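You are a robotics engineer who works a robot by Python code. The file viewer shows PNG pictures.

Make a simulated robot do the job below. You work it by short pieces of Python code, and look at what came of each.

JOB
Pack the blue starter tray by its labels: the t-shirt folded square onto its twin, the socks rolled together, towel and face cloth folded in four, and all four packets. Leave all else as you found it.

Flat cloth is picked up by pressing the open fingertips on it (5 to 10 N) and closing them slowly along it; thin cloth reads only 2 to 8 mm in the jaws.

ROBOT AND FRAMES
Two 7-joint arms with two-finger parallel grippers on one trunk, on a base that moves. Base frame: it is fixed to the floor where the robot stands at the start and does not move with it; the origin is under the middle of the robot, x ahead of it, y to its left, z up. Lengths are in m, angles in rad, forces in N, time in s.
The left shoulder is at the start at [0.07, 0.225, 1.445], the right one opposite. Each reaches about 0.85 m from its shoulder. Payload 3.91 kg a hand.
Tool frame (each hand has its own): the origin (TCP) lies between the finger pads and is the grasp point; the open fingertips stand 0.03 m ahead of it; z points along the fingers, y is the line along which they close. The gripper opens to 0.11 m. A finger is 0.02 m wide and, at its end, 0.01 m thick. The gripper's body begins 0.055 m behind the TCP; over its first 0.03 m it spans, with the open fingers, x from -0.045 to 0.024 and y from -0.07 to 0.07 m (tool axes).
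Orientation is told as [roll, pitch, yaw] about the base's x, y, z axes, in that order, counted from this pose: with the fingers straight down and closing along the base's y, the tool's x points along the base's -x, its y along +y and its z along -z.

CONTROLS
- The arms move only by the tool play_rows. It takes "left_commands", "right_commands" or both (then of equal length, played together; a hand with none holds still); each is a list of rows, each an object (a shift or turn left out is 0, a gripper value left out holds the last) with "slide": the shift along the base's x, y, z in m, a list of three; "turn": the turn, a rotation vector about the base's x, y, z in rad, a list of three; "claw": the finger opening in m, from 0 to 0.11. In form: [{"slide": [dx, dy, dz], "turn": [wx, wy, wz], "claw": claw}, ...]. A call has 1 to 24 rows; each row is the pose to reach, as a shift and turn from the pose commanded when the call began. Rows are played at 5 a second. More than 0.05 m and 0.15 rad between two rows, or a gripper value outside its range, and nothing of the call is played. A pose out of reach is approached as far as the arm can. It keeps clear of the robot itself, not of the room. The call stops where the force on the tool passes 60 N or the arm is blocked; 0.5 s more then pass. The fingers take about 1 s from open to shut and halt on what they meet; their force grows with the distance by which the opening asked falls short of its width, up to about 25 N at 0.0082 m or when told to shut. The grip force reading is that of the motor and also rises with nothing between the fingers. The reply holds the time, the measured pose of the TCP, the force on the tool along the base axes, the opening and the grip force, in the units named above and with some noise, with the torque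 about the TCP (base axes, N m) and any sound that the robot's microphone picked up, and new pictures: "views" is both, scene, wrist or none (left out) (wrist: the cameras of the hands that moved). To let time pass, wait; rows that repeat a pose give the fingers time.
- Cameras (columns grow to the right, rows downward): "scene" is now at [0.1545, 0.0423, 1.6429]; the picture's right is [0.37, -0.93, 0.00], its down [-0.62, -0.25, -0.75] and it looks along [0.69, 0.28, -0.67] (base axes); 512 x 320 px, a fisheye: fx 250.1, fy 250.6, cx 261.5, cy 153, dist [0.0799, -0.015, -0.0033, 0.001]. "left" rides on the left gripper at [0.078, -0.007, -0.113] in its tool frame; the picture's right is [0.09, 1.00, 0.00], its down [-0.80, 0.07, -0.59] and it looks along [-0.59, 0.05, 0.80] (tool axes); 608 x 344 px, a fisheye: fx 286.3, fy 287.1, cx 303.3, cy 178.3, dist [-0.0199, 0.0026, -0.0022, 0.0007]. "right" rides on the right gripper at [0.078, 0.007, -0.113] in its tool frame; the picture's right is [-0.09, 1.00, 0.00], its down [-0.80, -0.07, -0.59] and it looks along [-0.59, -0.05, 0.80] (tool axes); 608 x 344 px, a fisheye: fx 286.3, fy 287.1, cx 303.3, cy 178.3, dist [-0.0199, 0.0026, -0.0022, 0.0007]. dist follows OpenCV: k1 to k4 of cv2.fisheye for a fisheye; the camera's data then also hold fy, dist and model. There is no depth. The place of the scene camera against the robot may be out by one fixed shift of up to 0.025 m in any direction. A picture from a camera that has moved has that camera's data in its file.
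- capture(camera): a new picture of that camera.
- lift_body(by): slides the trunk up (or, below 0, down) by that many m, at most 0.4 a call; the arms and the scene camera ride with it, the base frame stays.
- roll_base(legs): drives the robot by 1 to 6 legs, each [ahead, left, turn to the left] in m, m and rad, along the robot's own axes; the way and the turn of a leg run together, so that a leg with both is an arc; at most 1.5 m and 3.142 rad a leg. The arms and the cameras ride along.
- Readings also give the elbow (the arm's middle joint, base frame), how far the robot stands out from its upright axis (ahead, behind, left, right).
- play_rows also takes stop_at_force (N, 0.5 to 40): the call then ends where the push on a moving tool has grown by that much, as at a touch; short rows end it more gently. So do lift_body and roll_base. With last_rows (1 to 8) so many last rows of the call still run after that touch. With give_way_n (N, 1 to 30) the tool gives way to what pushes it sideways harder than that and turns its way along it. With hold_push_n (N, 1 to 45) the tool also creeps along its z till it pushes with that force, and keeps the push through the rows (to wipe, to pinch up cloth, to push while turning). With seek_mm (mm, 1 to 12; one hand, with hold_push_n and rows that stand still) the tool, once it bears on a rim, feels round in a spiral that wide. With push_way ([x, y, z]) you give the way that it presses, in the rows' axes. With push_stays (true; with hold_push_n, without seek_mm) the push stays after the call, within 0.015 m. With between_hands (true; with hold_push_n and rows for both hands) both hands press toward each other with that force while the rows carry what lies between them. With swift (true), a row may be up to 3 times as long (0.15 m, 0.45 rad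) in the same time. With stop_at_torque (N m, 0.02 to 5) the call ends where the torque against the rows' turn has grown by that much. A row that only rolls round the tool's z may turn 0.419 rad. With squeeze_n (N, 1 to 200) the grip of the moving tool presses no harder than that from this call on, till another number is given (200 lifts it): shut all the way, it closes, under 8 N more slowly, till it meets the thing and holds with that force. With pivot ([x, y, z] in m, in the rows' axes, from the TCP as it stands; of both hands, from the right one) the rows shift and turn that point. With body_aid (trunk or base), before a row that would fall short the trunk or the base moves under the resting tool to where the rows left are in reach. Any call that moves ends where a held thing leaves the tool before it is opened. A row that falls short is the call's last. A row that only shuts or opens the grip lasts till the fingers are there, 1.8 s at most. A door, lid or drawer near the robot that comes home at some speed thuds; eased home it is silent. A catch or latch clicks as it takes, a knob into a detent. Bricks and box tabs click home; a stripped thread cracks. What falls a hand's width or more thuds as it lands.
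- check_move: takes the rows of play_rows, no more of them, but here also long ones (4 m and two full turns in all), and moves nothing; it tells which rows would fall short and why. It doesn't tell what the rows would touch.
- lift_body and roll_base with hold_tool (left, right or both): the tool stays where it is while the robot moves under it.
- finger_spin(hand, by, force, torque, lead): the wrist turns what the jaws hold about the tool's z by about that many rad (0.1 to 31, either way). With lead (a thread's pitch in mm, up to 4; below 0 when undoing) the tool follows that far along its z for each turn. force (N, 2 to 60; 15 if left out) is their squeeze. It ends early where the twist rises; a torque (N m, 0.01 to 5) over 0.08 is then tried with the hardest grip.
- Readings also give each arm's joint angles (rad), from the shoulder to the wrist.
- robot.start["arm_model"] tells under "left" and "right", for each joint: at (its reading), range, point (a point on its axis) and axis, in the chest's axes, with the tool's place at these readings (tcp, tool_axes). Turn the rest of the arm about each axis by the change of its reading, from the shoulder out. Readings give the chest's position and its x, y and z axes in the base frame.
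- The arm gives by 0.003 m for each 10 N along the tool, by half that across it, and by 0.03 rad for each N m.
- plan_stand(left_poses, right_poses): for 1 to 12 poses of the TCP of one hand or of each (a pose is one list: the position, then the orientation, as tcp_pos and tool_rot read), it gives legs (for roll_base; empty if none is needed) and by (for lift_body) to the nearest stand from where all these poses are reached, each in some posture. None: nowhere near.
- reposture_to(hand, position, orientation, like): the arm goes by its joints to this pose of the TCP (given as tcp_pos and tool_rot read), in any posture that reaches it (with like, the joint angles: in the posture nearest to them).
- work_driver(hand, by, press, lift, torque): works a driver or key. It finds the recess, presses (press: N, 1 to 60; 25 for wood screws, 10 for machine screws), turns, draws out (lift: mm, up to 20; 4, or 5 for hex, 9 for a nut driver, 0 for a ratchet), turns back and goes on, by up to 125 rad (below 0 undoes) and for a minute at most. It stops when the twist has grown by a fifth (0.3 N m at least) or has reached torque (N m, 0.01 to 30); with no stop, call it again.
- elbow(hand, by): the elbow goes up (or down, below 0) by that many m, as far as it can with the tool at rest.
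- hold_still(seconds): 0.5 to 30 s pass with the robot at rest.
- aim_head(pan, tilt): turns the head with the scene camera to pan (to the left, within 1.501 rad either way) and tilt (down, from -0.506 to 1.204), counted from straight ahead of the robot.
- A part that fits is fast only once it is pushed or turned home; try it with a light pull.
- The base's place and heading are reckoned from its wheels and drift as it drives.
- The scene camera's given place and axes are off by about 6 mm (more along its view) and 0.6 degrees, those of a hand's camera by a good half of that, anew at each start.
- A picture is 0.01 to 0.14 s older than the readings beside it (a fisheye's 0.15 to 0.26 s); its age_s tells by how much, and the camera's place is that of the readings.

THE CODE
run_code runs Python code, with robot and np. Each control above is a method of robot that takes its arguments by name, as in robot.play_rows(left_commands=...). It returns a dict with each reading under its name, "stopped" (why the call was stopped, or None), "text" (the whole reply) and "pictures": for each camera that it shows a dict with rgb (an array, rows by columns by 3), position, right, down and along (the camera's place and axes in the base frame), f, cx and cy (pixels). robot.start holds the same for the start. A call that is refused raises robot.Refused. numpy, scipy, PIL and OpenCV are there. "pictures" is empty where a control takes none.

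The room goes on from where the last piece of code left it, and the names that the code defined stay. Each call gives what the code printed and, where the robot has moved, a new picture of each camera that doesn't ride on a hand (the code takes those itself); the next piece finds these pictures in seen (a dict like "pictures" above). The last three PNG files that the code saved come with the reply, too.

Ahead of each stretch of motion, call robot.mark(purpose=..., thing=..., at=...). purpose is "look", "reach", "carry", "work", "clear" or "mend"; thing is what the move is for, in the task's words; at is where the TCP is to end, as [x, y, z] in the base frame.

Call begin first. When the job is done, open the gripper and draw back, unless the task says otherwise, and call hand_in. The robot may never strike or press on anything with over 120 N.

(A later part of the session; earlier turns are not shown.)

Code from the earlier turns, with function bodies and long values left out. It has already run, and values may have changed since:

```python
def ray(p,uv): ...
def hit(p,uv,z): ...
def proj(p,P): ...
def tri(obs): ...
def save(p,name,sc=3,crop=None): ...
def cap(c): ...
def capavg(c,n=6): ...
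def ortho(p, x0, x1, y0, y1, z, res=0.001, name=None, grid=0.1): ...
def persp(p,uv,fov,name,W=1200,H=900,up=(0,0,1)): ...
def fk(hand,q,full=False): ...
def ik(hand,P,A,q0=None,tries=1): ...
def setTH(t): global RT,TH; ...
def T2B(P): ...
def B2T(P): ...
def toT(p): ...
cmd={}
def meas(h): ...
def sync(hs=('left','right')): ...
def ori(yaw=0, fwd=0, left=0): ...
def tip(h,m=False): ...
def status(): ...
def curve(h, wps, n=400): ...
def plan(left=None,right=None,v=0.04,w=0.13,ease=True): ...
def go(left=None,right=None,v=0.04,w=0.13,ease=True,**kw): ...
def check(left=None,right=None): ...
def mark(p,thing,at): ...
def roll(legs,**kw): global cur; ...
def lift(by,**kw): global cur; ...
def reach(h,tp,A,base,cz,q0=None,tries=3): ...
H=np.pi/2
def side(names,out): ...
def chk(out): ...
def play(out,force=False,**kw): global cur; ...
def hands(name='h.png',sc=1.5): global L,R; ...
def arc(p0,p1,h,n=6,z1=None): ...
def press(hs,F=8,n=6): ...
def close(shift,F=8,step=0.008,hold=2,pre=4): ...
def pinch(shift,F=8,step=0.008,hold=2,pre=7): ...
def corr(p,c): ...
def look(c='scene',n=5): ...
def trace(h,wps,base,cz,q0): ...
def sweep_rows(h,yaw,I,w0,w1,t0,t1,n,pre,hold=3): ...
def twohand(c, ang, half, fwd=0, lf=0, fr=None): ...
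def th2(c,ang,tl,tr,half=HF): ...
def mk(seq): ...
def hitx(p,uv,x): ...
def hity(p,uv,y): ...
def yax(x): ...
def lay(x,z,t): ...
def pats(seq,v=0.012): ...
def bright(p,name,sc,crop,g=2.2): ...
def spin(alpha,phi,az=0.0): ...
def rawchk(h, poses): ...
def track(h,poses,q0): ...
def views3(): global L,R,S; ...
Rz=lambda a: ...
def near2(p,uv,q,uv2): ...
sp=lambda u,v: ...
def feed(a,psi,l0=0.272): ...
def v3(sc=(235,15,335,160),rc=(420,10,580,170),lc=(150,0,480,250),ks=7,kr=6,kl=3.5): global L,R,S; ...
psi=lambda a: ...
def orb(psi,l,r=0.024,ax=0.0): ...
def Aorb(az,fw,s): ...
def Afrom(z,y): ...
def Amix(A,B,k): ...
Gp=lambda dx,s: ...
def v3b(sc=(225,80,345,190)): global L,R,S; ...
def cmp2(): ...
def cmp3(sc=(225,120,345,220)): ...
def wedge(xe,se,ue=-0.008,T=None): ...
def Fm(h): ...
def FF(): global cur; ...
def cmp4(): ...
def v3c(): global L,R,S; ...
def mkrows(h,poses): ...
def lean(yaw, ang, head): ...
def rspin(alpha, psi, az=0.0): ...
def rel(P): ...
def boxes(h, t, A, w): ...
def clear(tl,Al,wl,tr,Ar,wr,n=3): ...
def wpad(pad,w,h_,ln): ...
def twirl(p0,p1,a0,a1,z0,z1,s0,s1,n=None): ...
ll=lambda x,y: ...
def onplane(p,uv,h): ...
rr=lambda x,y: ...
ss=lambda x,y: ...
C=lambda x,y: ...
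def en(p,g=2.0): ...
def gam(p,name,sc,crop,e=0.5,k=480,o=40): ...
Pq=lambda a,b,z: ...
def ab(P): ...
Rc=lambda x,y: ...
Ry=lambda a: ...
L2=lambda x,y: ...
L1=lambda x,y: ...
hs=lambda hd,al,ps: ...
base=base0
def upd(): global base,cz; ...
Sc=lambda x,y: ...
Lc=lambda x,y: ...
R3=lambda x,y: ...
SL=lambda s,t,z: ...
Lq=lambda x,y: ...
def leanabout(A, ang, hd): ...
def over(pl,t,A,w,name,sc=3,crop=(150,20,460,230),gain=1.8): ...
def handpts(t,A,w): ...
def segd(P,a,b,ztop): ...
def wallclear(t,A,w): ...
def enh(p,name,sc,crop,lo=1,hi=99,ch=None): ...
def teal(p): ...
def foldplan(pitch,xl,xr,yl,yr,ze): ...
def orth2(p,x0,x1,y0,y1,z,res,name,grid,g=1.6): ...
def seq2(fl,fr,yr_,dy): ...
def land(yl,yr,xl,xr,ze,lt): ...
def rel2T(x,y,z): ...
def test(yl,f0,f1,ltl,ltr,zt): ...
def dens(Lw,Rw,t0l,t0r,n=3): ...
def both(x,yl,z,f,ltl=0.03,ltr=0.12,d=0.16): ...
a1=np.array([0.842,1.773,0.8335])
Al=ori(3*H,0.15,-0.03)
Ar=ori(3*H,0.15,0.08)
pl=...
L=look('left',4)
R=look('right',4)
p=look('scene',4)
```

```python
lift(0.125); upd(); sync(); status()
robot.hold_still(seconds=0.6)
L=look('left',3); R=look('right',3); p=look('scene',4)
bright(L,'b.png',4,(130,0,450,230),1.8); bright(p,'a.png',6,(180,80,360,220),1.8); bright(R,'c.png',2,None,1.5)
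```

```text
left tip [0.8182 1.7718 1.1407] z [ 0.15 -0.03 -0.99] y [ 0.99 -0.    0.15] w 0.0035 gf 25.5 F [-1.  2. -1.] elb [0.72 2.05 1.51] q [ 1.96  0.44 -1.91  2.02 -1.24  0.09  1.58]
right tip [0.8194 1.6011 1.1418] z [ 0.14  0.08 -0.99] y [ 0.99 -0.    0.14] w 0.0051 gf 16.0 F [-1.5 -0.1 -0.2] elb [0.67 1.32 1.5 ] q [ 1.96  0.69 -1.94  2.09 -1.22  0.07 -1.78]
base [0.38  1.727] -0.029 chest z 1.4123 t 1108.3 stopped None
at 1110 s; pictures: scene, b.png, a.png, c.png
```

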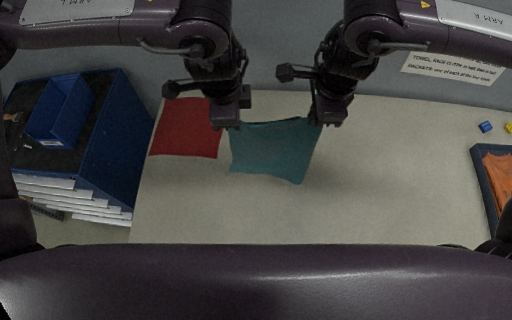

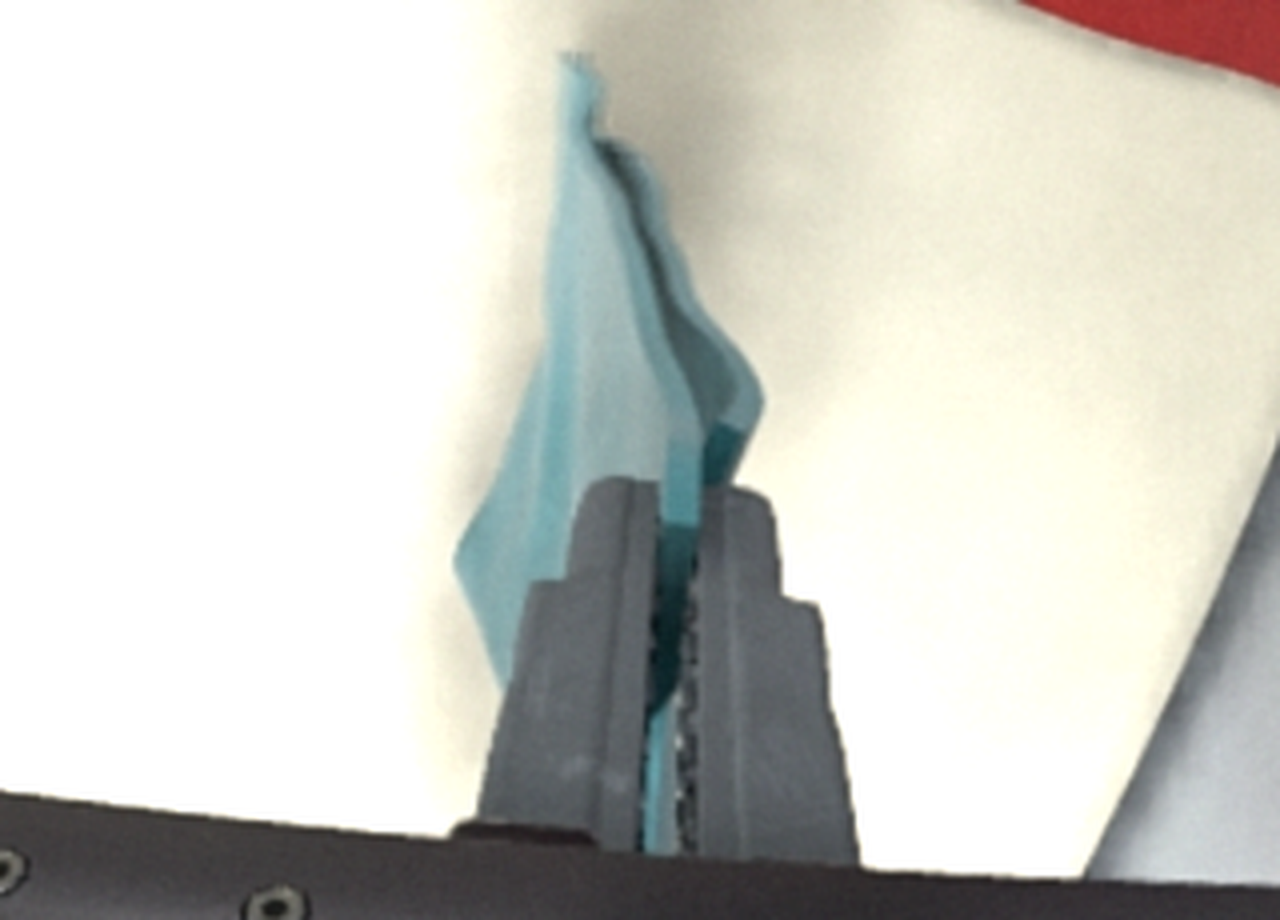

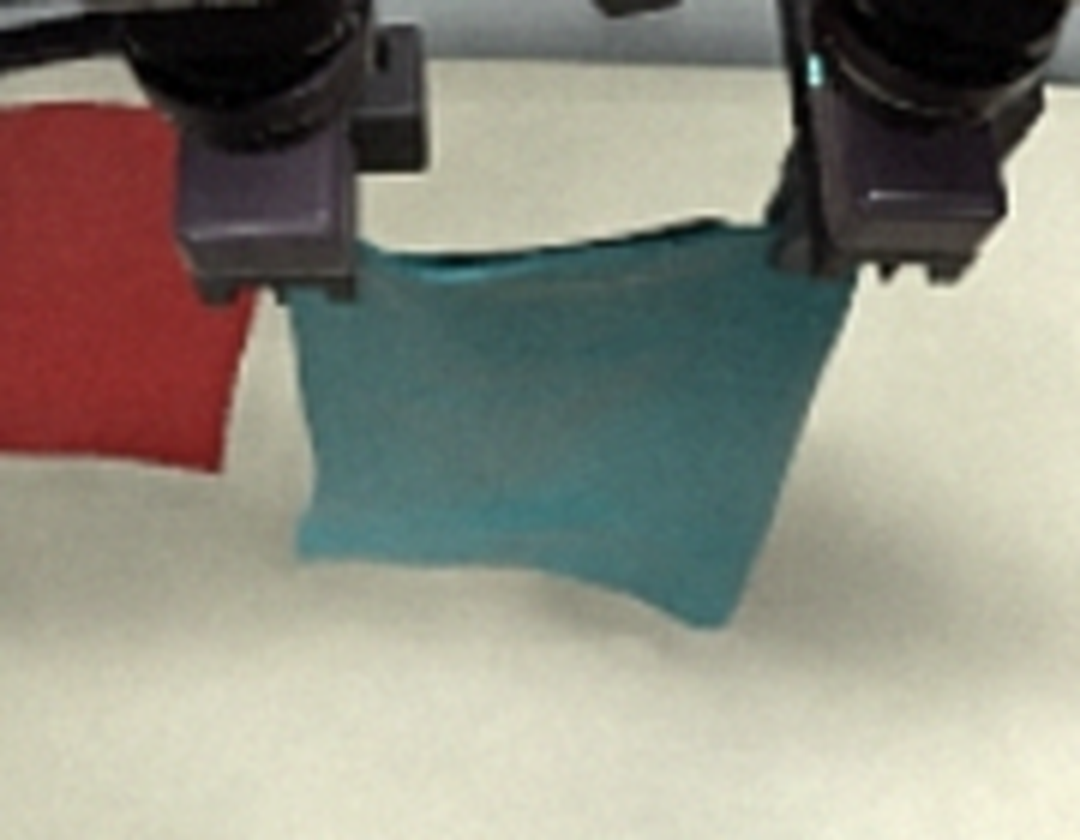

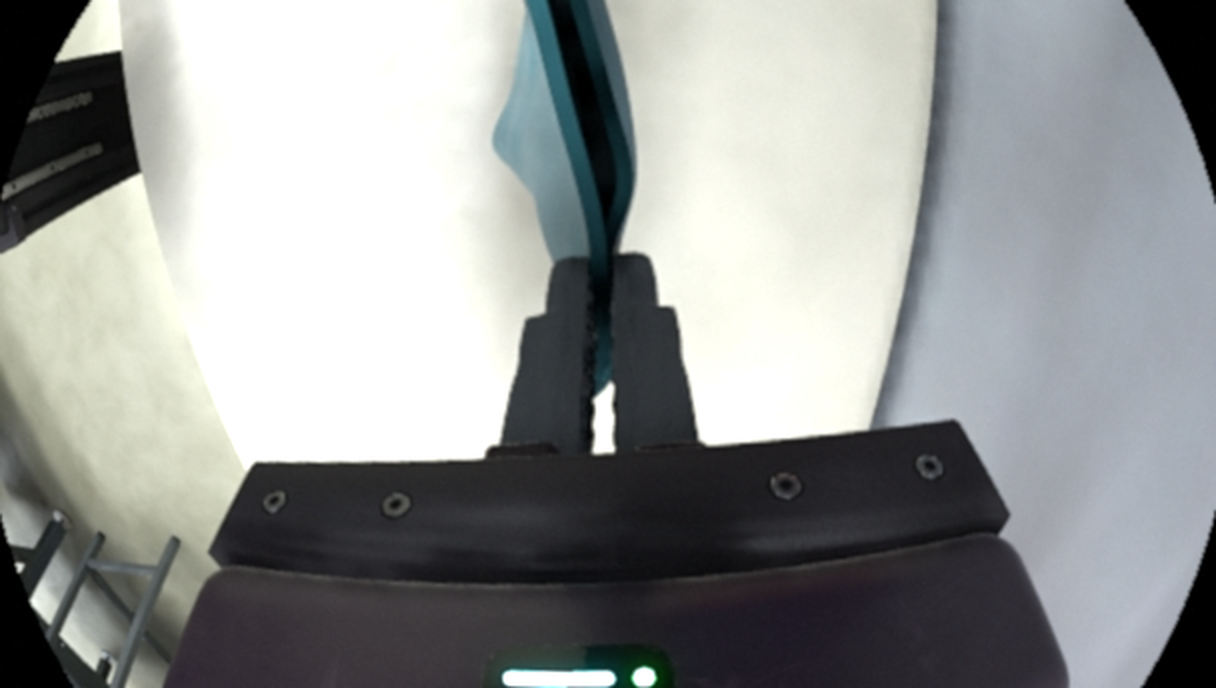

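```python
p=look('scene',6)
orth2(p,0.4,1.25,0.55,1.35,0.875,0.001,'a.png',0.05,1.6)
orth2(p,0.4,1.3,0.6,2.2,0.82,0.0016,'b.png',0.1,1.4)
print('bottom L',near2(L,(130+565/4,55/4),p,(180+297/6,80+555/6)),'bottom R',near2(L,(130+455/4,562/4),p,(180+705/6,80+630/6)))
```

```text
bottom L (array([0.811, 1.816, 0.874]), np.float64(0.0023)) bottom R (array([0.772, 1.604, 0.856]), np.float64(0.0033))
at 1111 s; pictures: a.png, b.png
```

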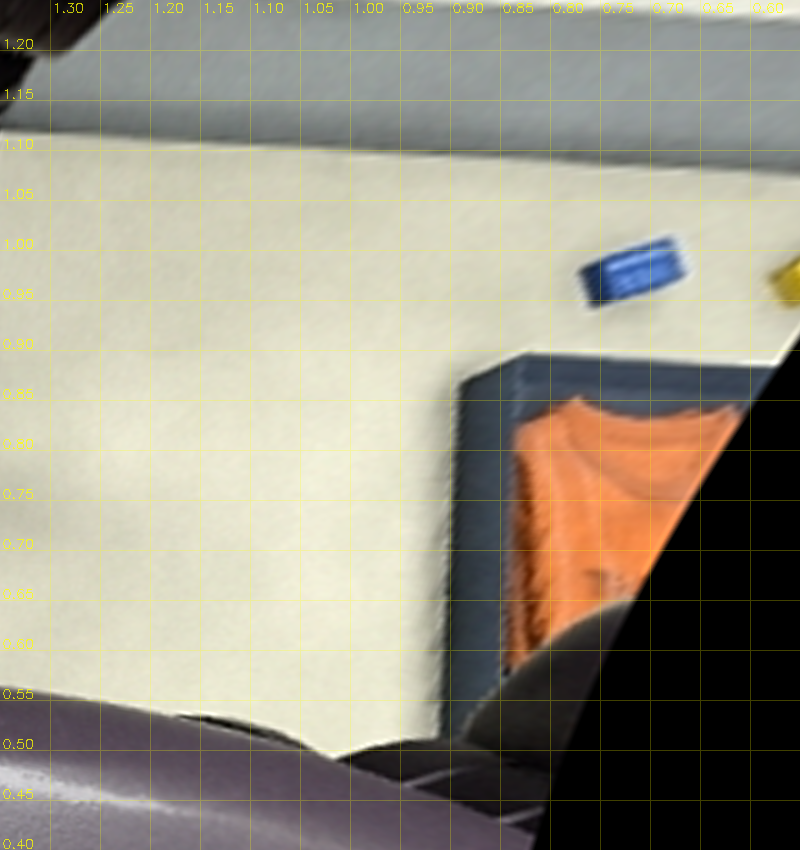

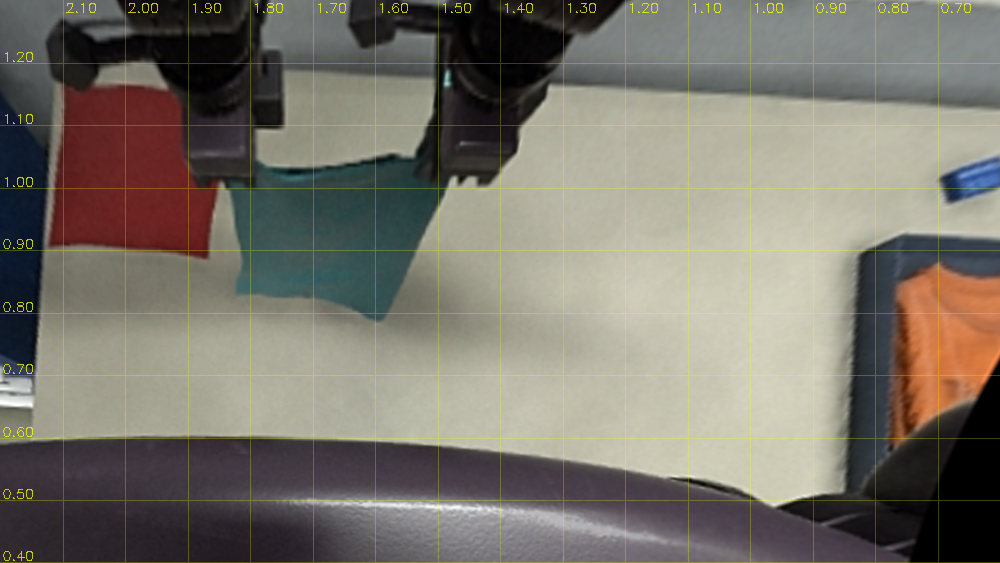

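```python
th=base[2]; zt=1.185
Al=ori(3*H+th,0.2,-0.03); Ar=ori(3*H+th,0.2,0.08)
pl=plan(left=[(rel2T(0.48,-0.13,zt),Al,None)],right=[(rel2T(0.48,-0.301,zt),Ar,None)],v=0.016)
print(len(pl['left']),chk(pl))
mark('carry','towel',np.array([0.80,0.43,zt]))
play(pl); status()
L=look('left',2); bright(L,'b.png',4,(130,0,450,230),1.8)
```

```text
14 every row is in reach
left tip [0.8554 1.5835 1.1853] z [ 0.2  -0.03 -0.98] y [ 0.98 -0.02  0.2 ] w 0.0035 gf 24.7 F [-0.4  0.6 -1.2] elb [0.72 1.87 1.53] q [ 2.02 -0.17 -1.87  1.4  -1.25  0.29  1.6 ]
right tip [0.851  1.4115 1.1859] z [ 0.2   0.08 -0.98] y [ 0.98 -0.04  0.2 ] w 0.0047 gf 16.2 F [-1.2 -0.8 -0.1] elb [0.55 1.22 1.48] q [ 2.15  1.19 -2.04  1.99 -1.35  0.13 -2.35]
base [0.38  1.727] -0.029 chest z 1.4122 t 1114.6 stopped None
EXTRA ["left joints allow a turn about the tool's z of: [1.745, -1.396]", "right joints allow a turn about the tool's z of: [5.236, -0.698]"]
at 1115 s; pictures: scene, b.png
```

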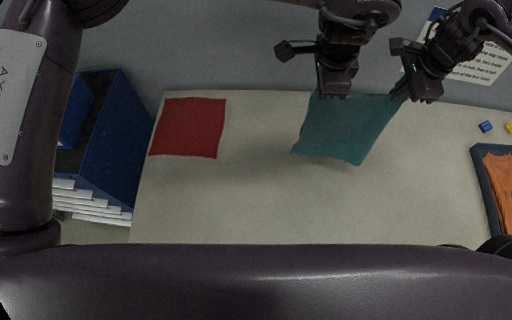

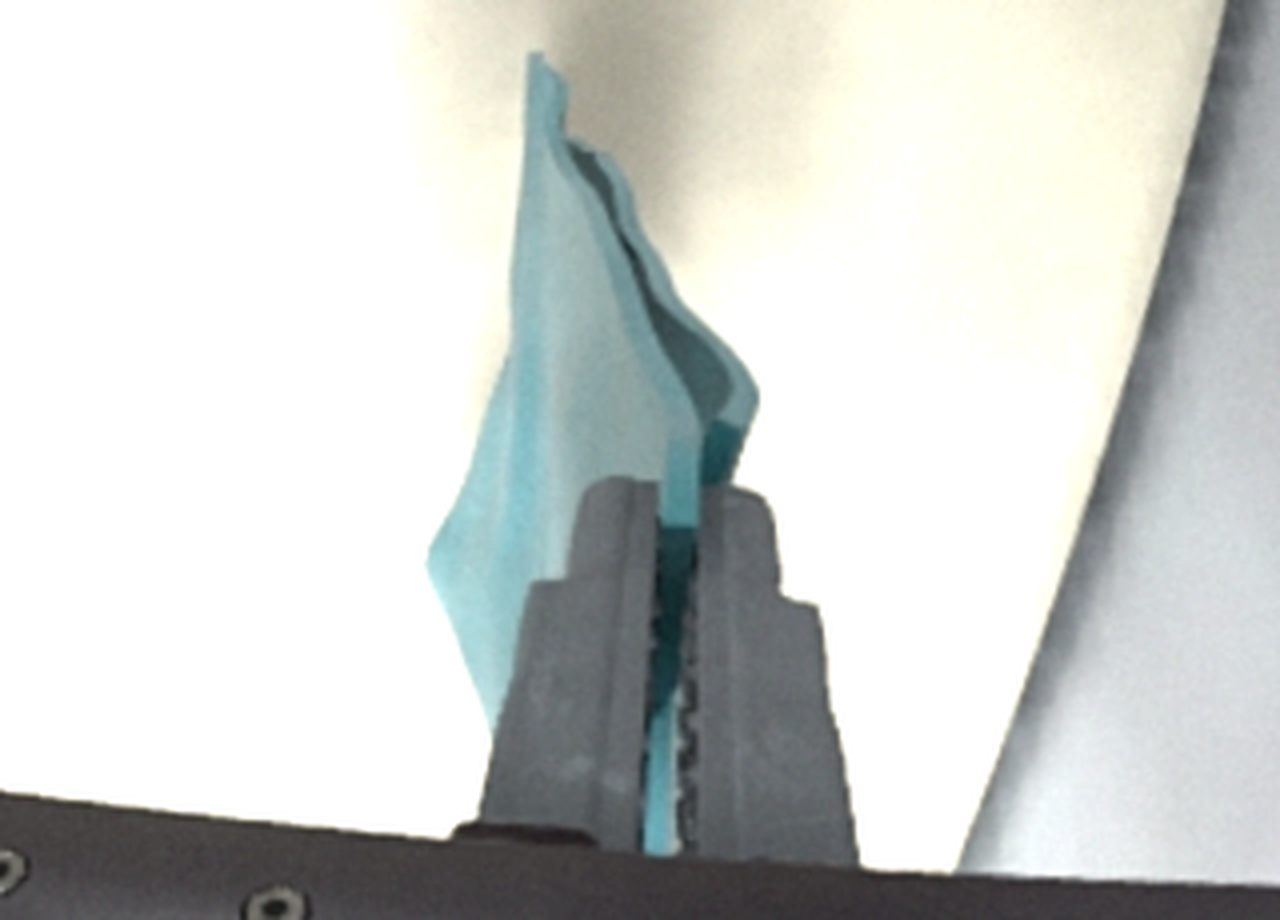

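```python
roll([[-0.036,-1.12,-0.016]]); upd(); sync(); status()
robot.hold_still(seconds=0.8)
L=look('left',3); R=look('right',3); p=look('scene',4)
bright(L,'b.png',2,None,1.4); bright(R,'c.png',2,None,1.3); bright(p,'a.png',3,None,1.5)
```

```text
left tip [0.7828 0.4494 1.1852] z [ 0.2  -0.03 -0.98] y [ 0.98 -0.05  0.2 ] w 0.0035 gf 25.3 F [-1.9  0.2  0.7] elb [0.66 0.74 1.53] q [ 2.02 -0.17 -1.87  1.4  -1.25  0.29  1.6 ]
right tip [0.7735 0.2774 1.1856] z [ 0.2   0.08 -0.98] y [ 0.98 -0.06  0.2 ] w 0.0047 gf 16.3 F [-1.4 -0.7 -0.5] elb [0.47 0.1  1.48] q [ 2.15  1.19 -2.04  2.   -1.35  0.13 -2.34]
base [0.316 0.606] -0.055 chest z 1.4122 t 1122.2 stopped None
at 1123 s; pictures: scene, b.png, c.png, a.png
```

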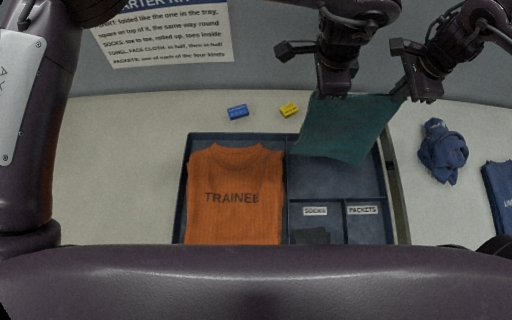

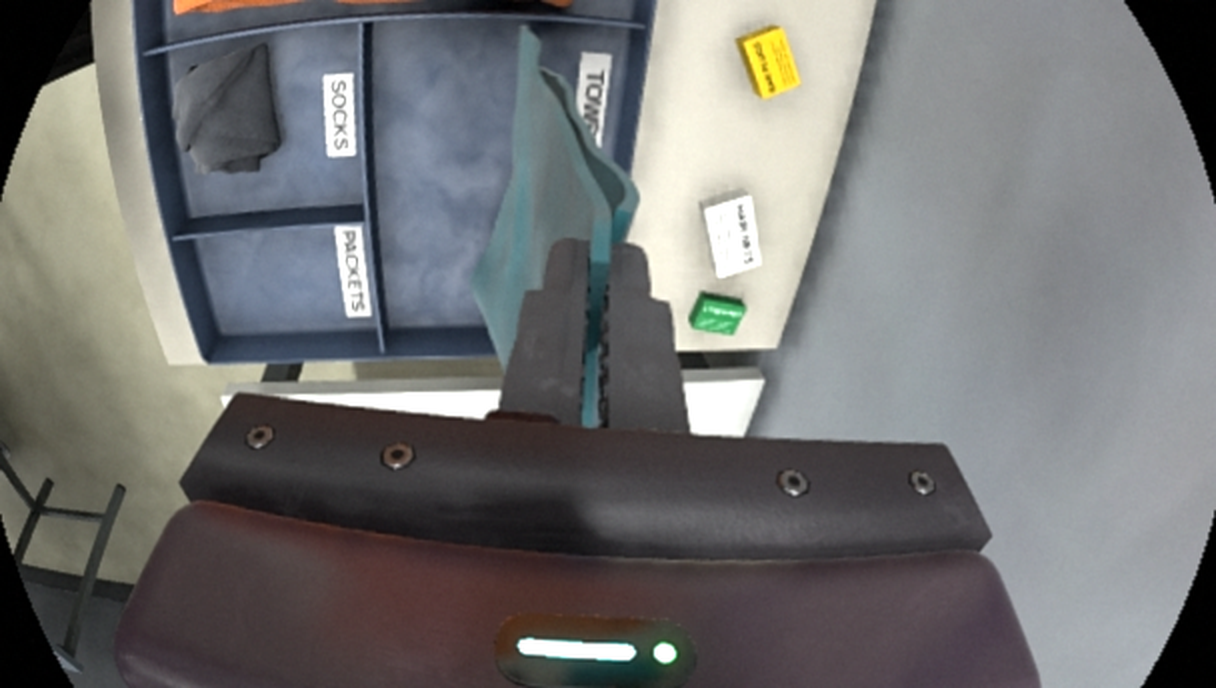

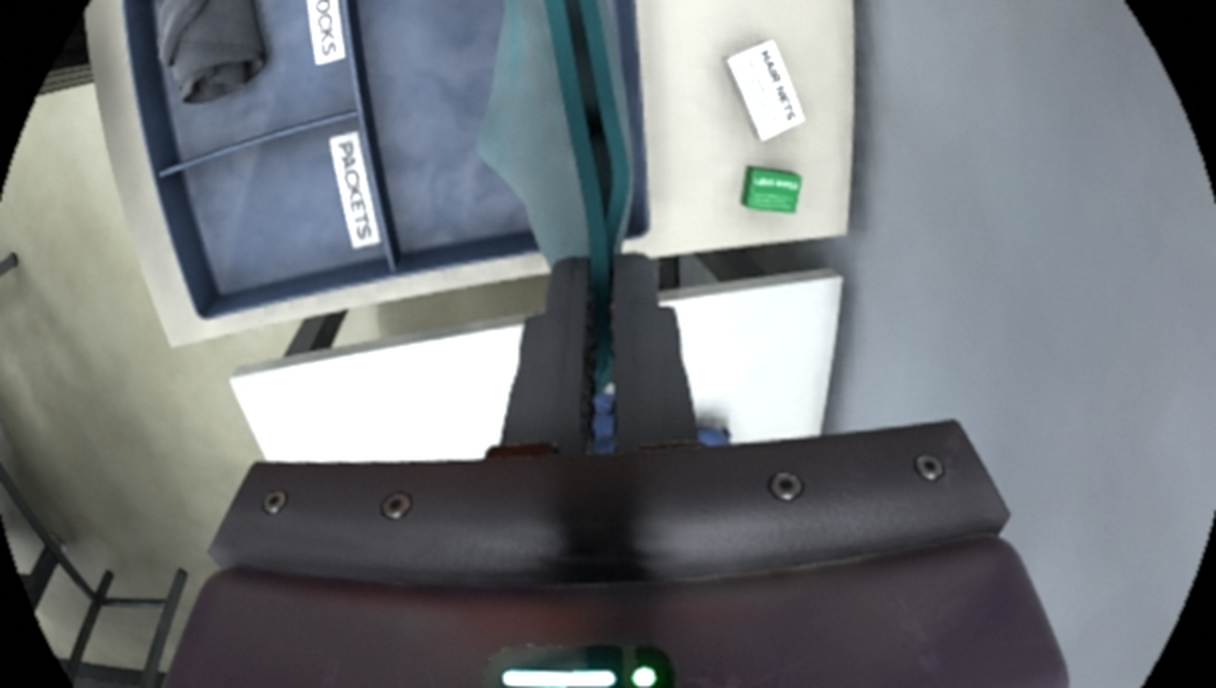

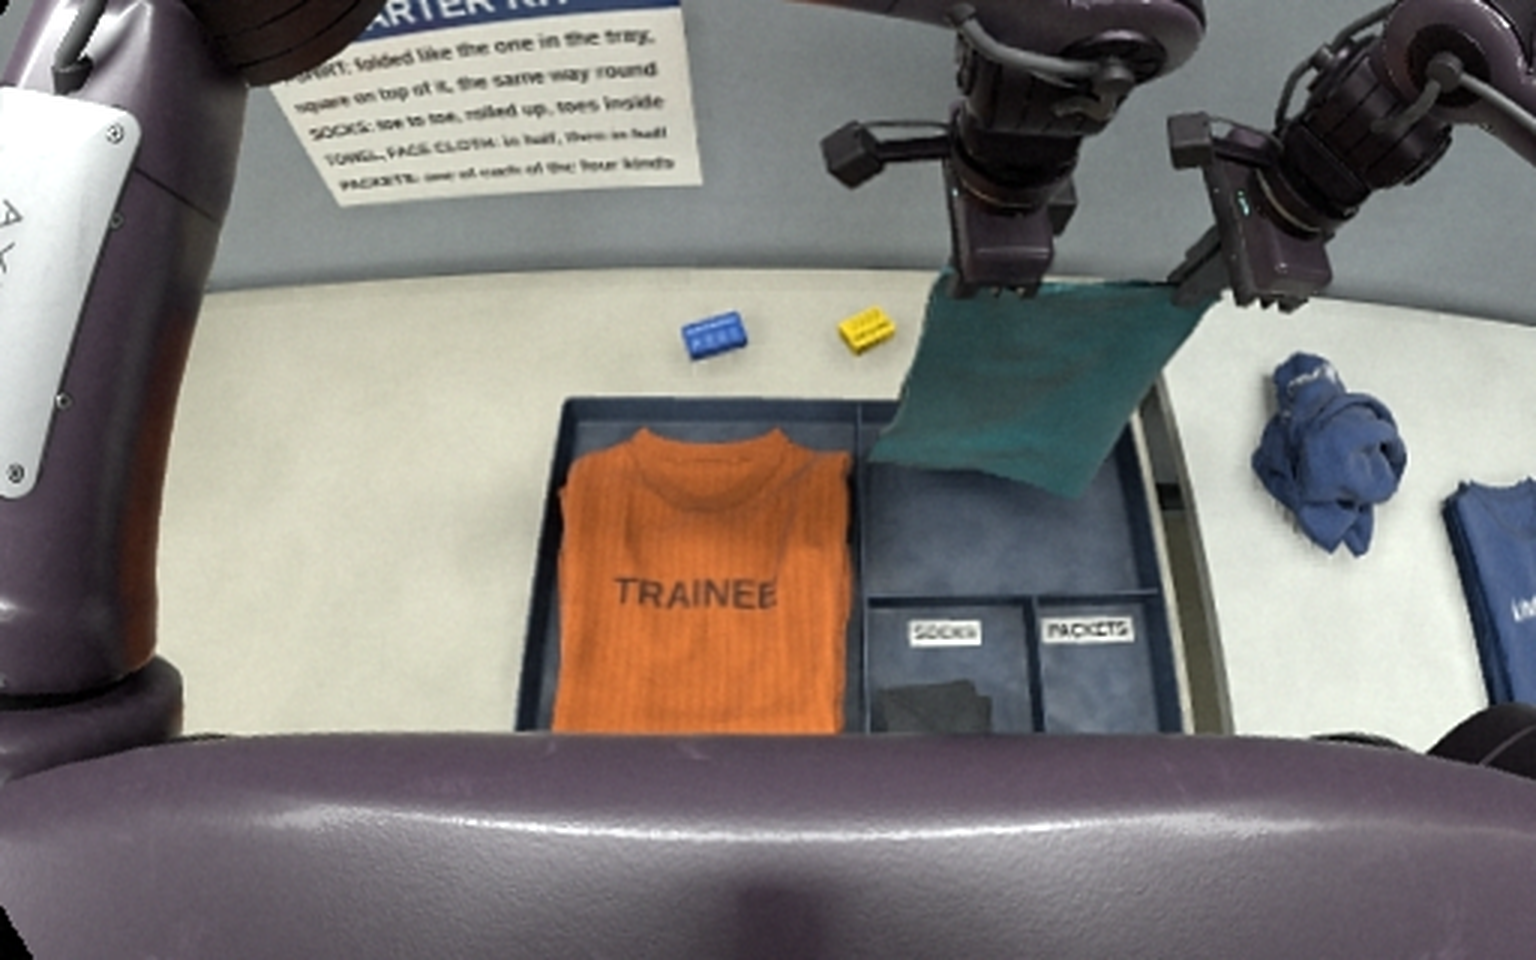

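```python
orth2(L,0.40,1.15,0.10,0.60,0.872,0.0008,'a.png',0.05,1.3)
orth2(R,0.40,1.15,0.10,0.60,0.872,0.0008,'b.png',0.05,1.3)
orth2(p,0.55,1.15,0.10,0.90,0.872,0.0008,'c.png',0.05,1.5)
print('bottom L',near2(L,(523/2,26/2),p,(868/3,462/3)),'bottom R',near2(L,(473/2,280/2),p,(1072/3,497/3)),near2(L,(473/2,280/2),R,(478/2,148/2)))
for nm,a_,b_ in [('mid/right',(383,352),(393,270)),('near right corner',(208,362),(203,318)),('sp/near',(174,238),(162,174)),('sp/mid',(365,222),(356,114)),('table corner',(170,365),(172,346)),('table far corner',(779,349),(848,235))]:
    print(nm,near2(L,(a_[0]/2,a_[1]/2),R,(b_[0]/2,b_[1]/2)))
```

```text
bottom L (array([0.778, 0.495, 0.912]), np.float64(0.0007)) bottom R (array([0.733, 0.281, 0.895]), np.float64(0.0031)) (array([0.731, 0.276, 0.883]), np.float64(0.0025))
mid/right (array([0.629, 0.185, 0.854]), np.float64(0.0009))
near right corner (array([0.422, 0.195, 0.855]), np.float64(0.0026))
sp/near (array([0.433, 0.341, 0.849]), np.float64(0.0019))
sp/mid (array([0.635, 0.327, 0.849]), np.float64(0.0027))
table corner (array([0.326, 0.16 , 0.804]), np.float64(0.0024))
table far corner (array([1.102, 0.105, 0.812]), np.float64(0.0005))
at 1123 s; pictures: a.png, b.png, c.png
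```

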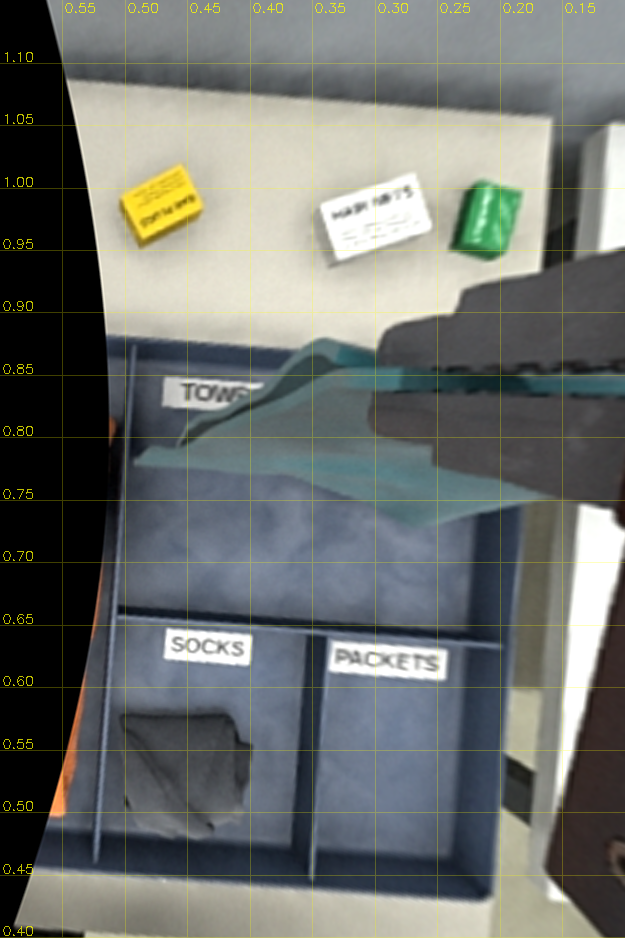

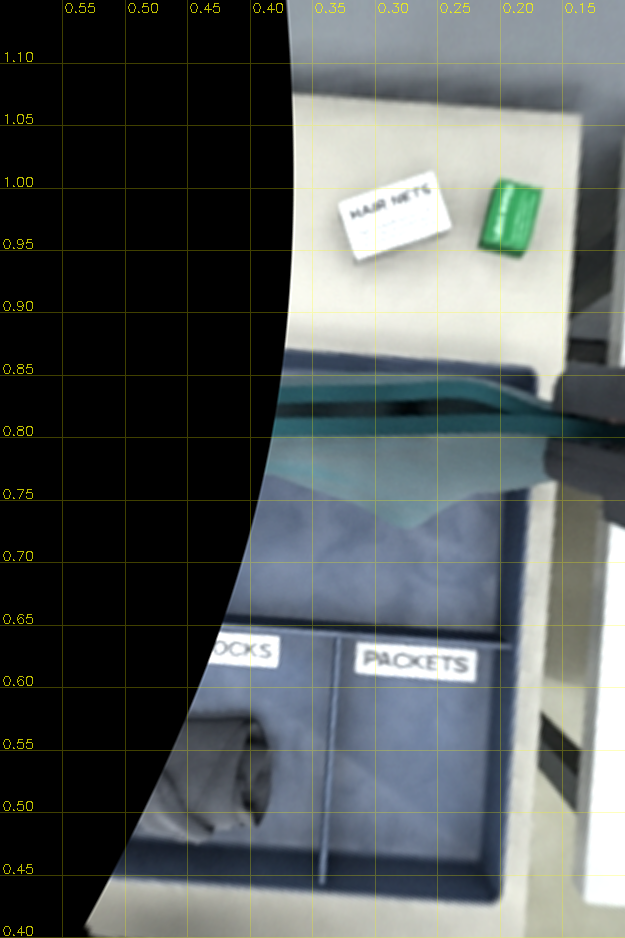

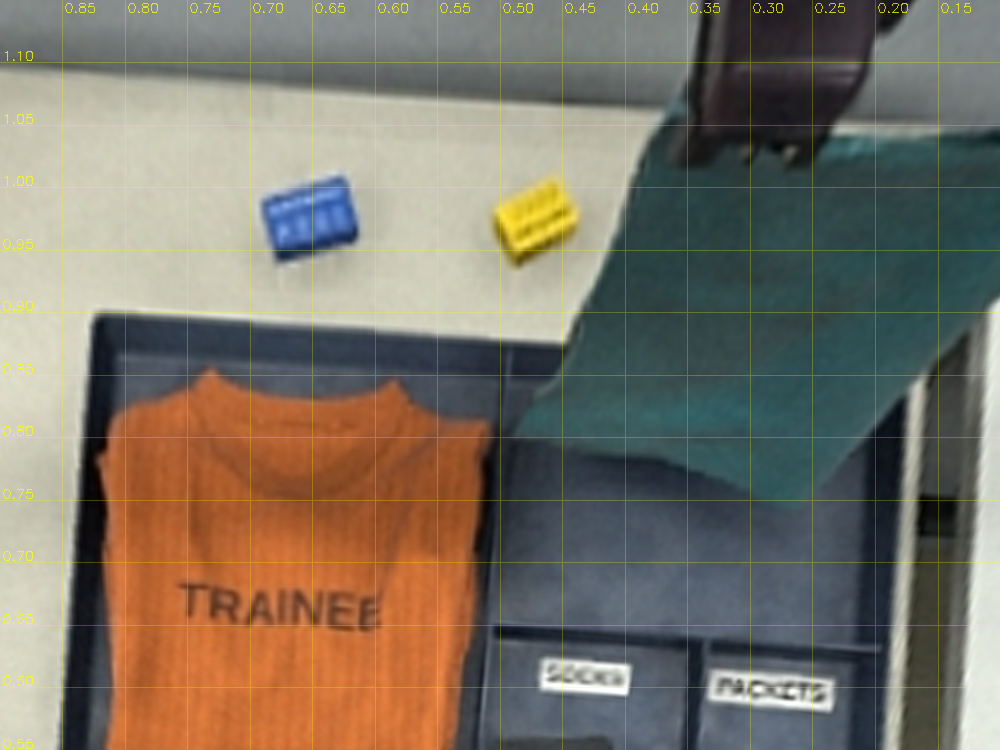

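```python
TT=-0.07; O=np.array([0.755,0.340]); ex=np.array([np.cos(TT),np.sin(TT)]); ey=np.array([-np.sin(TT),np.cos(TT)])
def UV(u,v,z): return np.array([*(O+u*ex+v*ey),z])
def toUV(P): P=np.ravel(P); d=P[:2]-O; return np.array([d@ex,d@ey,P[2]]).round(4)
def hh(ul,ur,zl,zr,f,vl=0.078,ltl=-0.06,ltr=0.06):
    dv=np.sqrt(0.172**2-(ul-ur)**2-(zl-zr)**2); yw=3*H+TT+np.arctan2(ur-ul,dv)
    return (UV(ul,vl,zl),ori(yw,f,ltl),None),(UV(ur,vl-dv,zr),ori(yw,f,ltr),None)
SEQ=[hh(0.14,0.172,1.18,1.187,0.35),hh(0.14,0.172,1.12,1.13,0.35),hh(0.05,0.06,1.10,1.108,0.3),hh(-0.02,-0.02,1.065,1.07,0.25),hh(-0.07,-0.07,1.02,1.02,0.2),hh(-0.09,-0.09,0.975,0.975,0.1),hh(-0.03,-0.03,0.94,0.94,0.0),hh(0.04,0.04,0.86,0.86,-0.1)]
for n in (2,4,6,8):
    pl=plan(left=[s[0] for s in SEQ[:n]],right=[s[1] for s in SEQ[:n]],v=0.045,w=0.15,ease=False); print(n,len(pl['left']),chk(pl)[:420])
```

```text
2 8 left hand would fall short: row 3, 4, 5, 6, 7, 8 (row 3: the arm would meet the robot's body; short by 0.006 m and 0.017 rad; no clear posture reaches the last pose from here; it does with the base 0.1 m ahead and 0.0 to the left; it does with the tool turned by [0.052, -0.262, 0.017] rad about the base axes; with body_aid the robot looks for a place from which the rows are in reach)
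4 14 left hand would fall short: row 3, 4, 5, 6, 7 (row 3: the arm would meet the robot's body; short by 0.014 m and 0.017 rad; another posture of the arm reaches the last pose; with body_aid the robot looks for a place from which the rows are in reach)
6 18 left hand would fall short: row 3, 4, 5, 6, 7 (row 3: the arm would meet the robot's body; short by 0.014 m and 0.017 rad; another posture of the arm reaches the last pose; with body_aid the robot looks for a place from which the rows are in reach)
8 24 left hand would fall short: row 3, 4, 5, 6, 7, 21, 22, 23, 24 (row 3: the arm would meet the robot's body; short by 0.014 m and 0.017 rad; no clear posture reaches the last pose from here; it does with the base 0.071 m ahead and -0.071 to the left; it does with the tool turned by [-0.349, -0.384, 0.052] rad about the base axes; with body_aid the robot looks for a place from which the rows are in reach)
at 1123 s; pictures: scene
```

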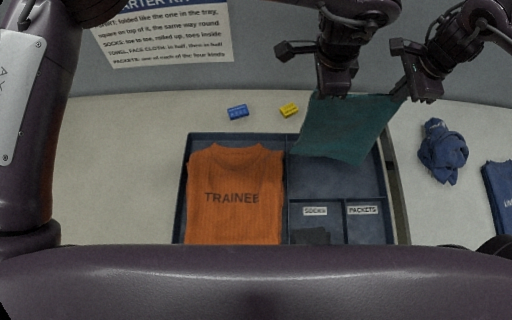

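```python
mark('carry','towel',UV(0.04,0.078,0.85))
roll([[0.012,-0.034,0]]); upd(); sync(); status()
print(toUV(tip('left')),toUV(tip('right')))
for f0 in (0.35,0.5):
  SEQ=[hh(0.135,0.17,1.18,1.187,f0,ltl=-0.1),hh(0.135,0.17,1.12,1.13,f0,ltl=-0.1),hh(0.05,0.06,1.10,1.108,0.3,ltl=-0.1),hh(-0.02,-0.02,1.065,1.07,0.25,ltl=-0.1),hh(-0.07,-0.07,1.02,1.02,0.2,ltl=-0.1),hh(-0.09,-0.09,0.975,0.975,0.1,ltl=-0.1)]
  pl=plan(left=[s[0] for s in SEQ],right=[s[1] for s in SEQ],v=0.045,w=0.15,ease=False); print(f0,len(pl['left']),chk(pl)[:420])
```

```text
left tip [0.7934 0.4102 1.1838] z [ 0.2  -0.03 -0.98] y [ 0.98 -0.05  0.2 ] w 0.0035 gf 25.3 F [-1.8  2.4 -0.9] elb [0.67 0.7  1.53] q [ 2.01 -0.18 -1.87  1.4  -1.25  0.29  1.59]
right tip [0.7844 0.2381 1.1837] z [ 0.2   0.08 -0.98] y [ 0.98 -0.07  0.2 ] w 0.0047 gf 16.5 F [-2.5 -0.3  0. ] elb [0.48 0.06 1.47] q [ 2.15  1.19 -2.04  1.99 -1.35  0.14 -2.35]
base [0.324 0.567] -0.056 chest z 1.4121 t 1124.9 stopped None
[0.0334 0.0727 1.1838] [ 0.0364 -0.0996  1.1837]
0.35 17 every row is in reach
0.5 17 every row is in reach
at 1125 s; pictures: scene
```

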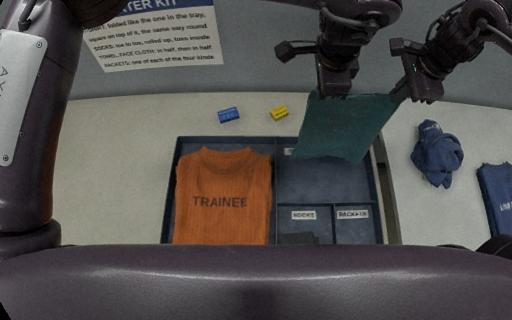

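```python
f0=0.35
SEQ=[hh(0.135,0.17,1.18,1.187,f0,ltl=-0.08),hh(0.135,0.17,1.125,1.135,f0,ltl=-0.08),hh(0.05,0.06,1.105,1.112,0.3,ltl=-0.08)]
pl=plan(left=[s[0] for s in SEQ],right=[s[1] for s in SEQ],v=0.016); print(len(pl['left']))
play(pl); status()
L=look('left',3); R=look('right',3); p=look('scene',4)
bright(L,'b.png',2,None,1.4); bright(R,'c.png',2,None,1.3); bright(p,'a.png',6,(240,80,440,240),1.6)
```

```text
20
left tip [0.8099 0.4183 1.1059] z [ 0.3  -0.08 -0.95] y [0.95 0.   0.3 ] w 0.0031 gf 25.0 F [-0.3  1.4 -0.3] elb [0.69 0.71 1.49] q [ 1.87 -0.16 -1.98  1.46 -1.1   0.04  1.68]
right tip [0.8072 0.2467 1.1137] z [ 0.3   0.05 -0.95] y [ 0.95 -0.02  0.3 ] w 0.0047 gf 16.1 F [-1.1 -1.1 -0.3] elb [0.49 0.06 1.45] q [ 1.96  1.18 -2.08  1.98 -1.11 -0.09 -2.42]
base [0.324 0.567] -0.056 chest z 1.412 t 1132.3 stopped None
EXTRA ["left joints allow a turn about the tool's z of: [1.571, -1.571]", "right joints allow a turn about the tool's z of: [5.411, -0.524]"]
at 1133 s; pictures: scene, b.png, c.png, a.png
```

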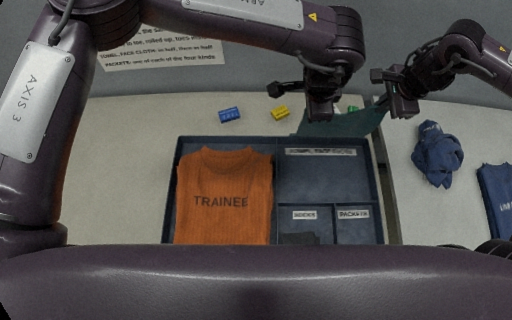

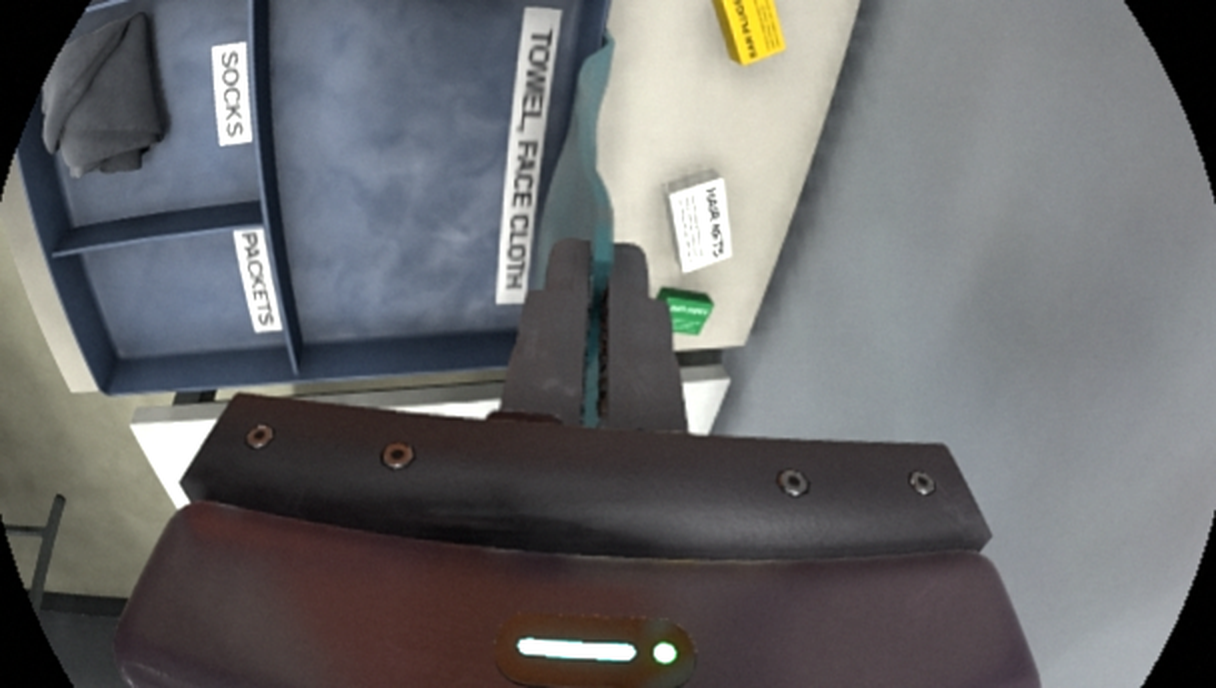

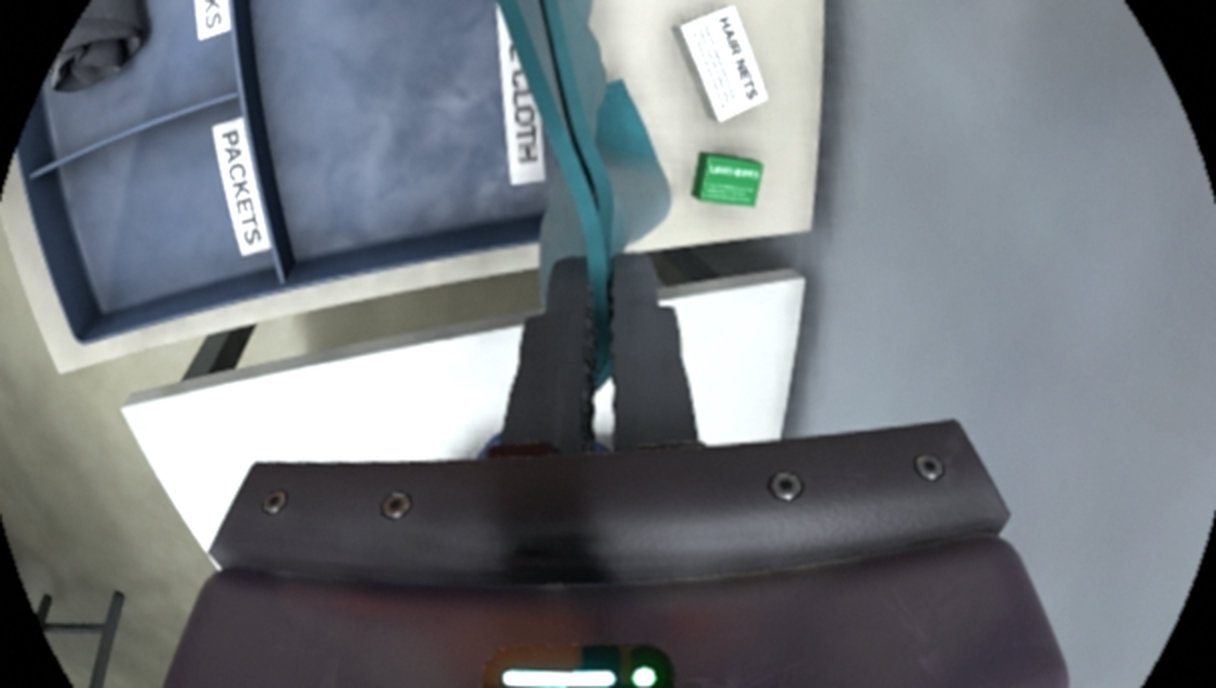

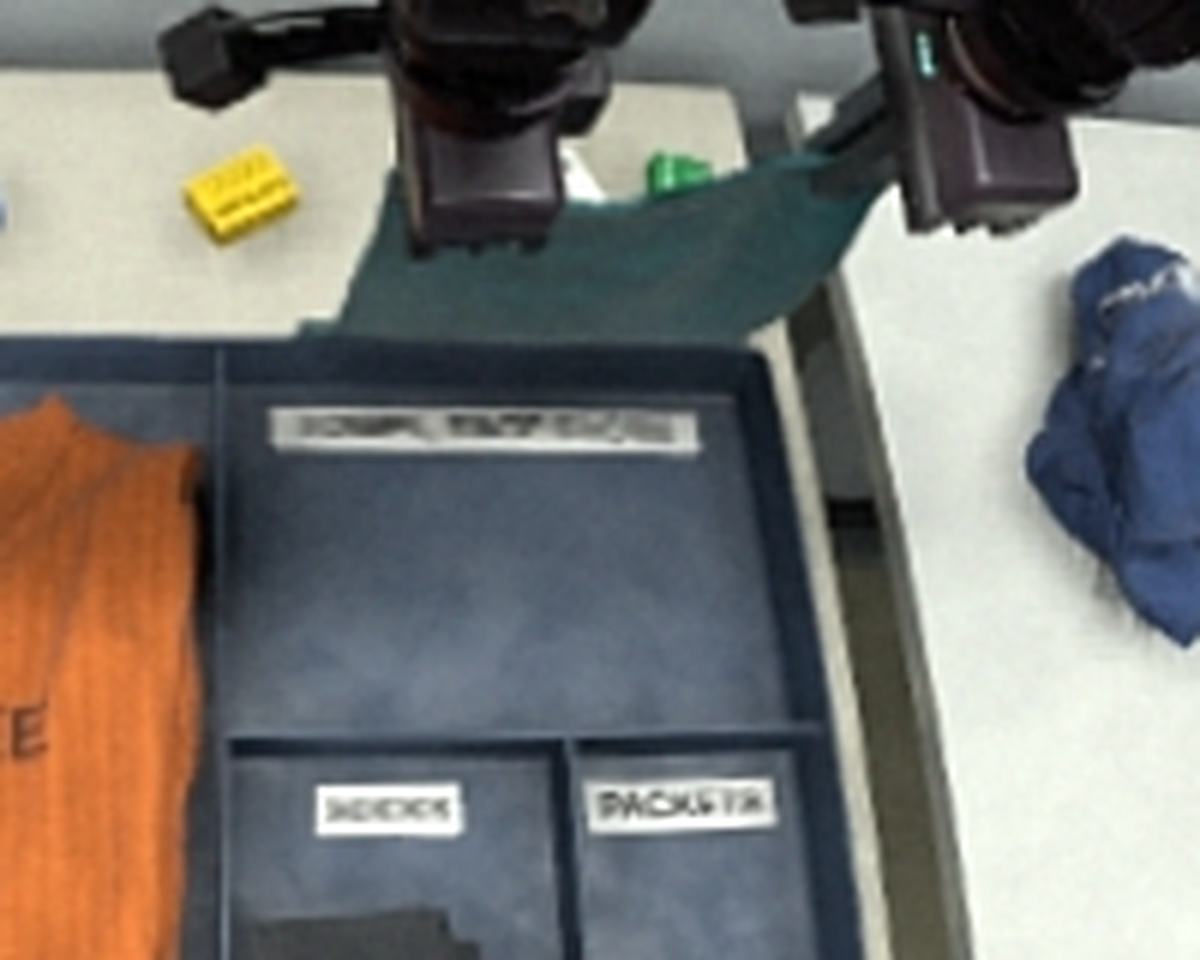

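```python
L=look('left',5); R=look('right',5); p=look('scene',8)
bright(L,'a.png',7,(240,0,360,160),1.7); bright(R,'b.png',7,(230,0,370,150),1.5); enh(p,'c.png',12,(285,95,395,150))
print(hit(R,(620/2,82/2),0.825),hit(R,(668/2,200/2),0.85))
```

```text
[[0.9084 0.2706 0.825 ]] [[0.9306 0.1751 0.85  ]]
at 1133 s; pictures: a.png, b.png, c.png
```

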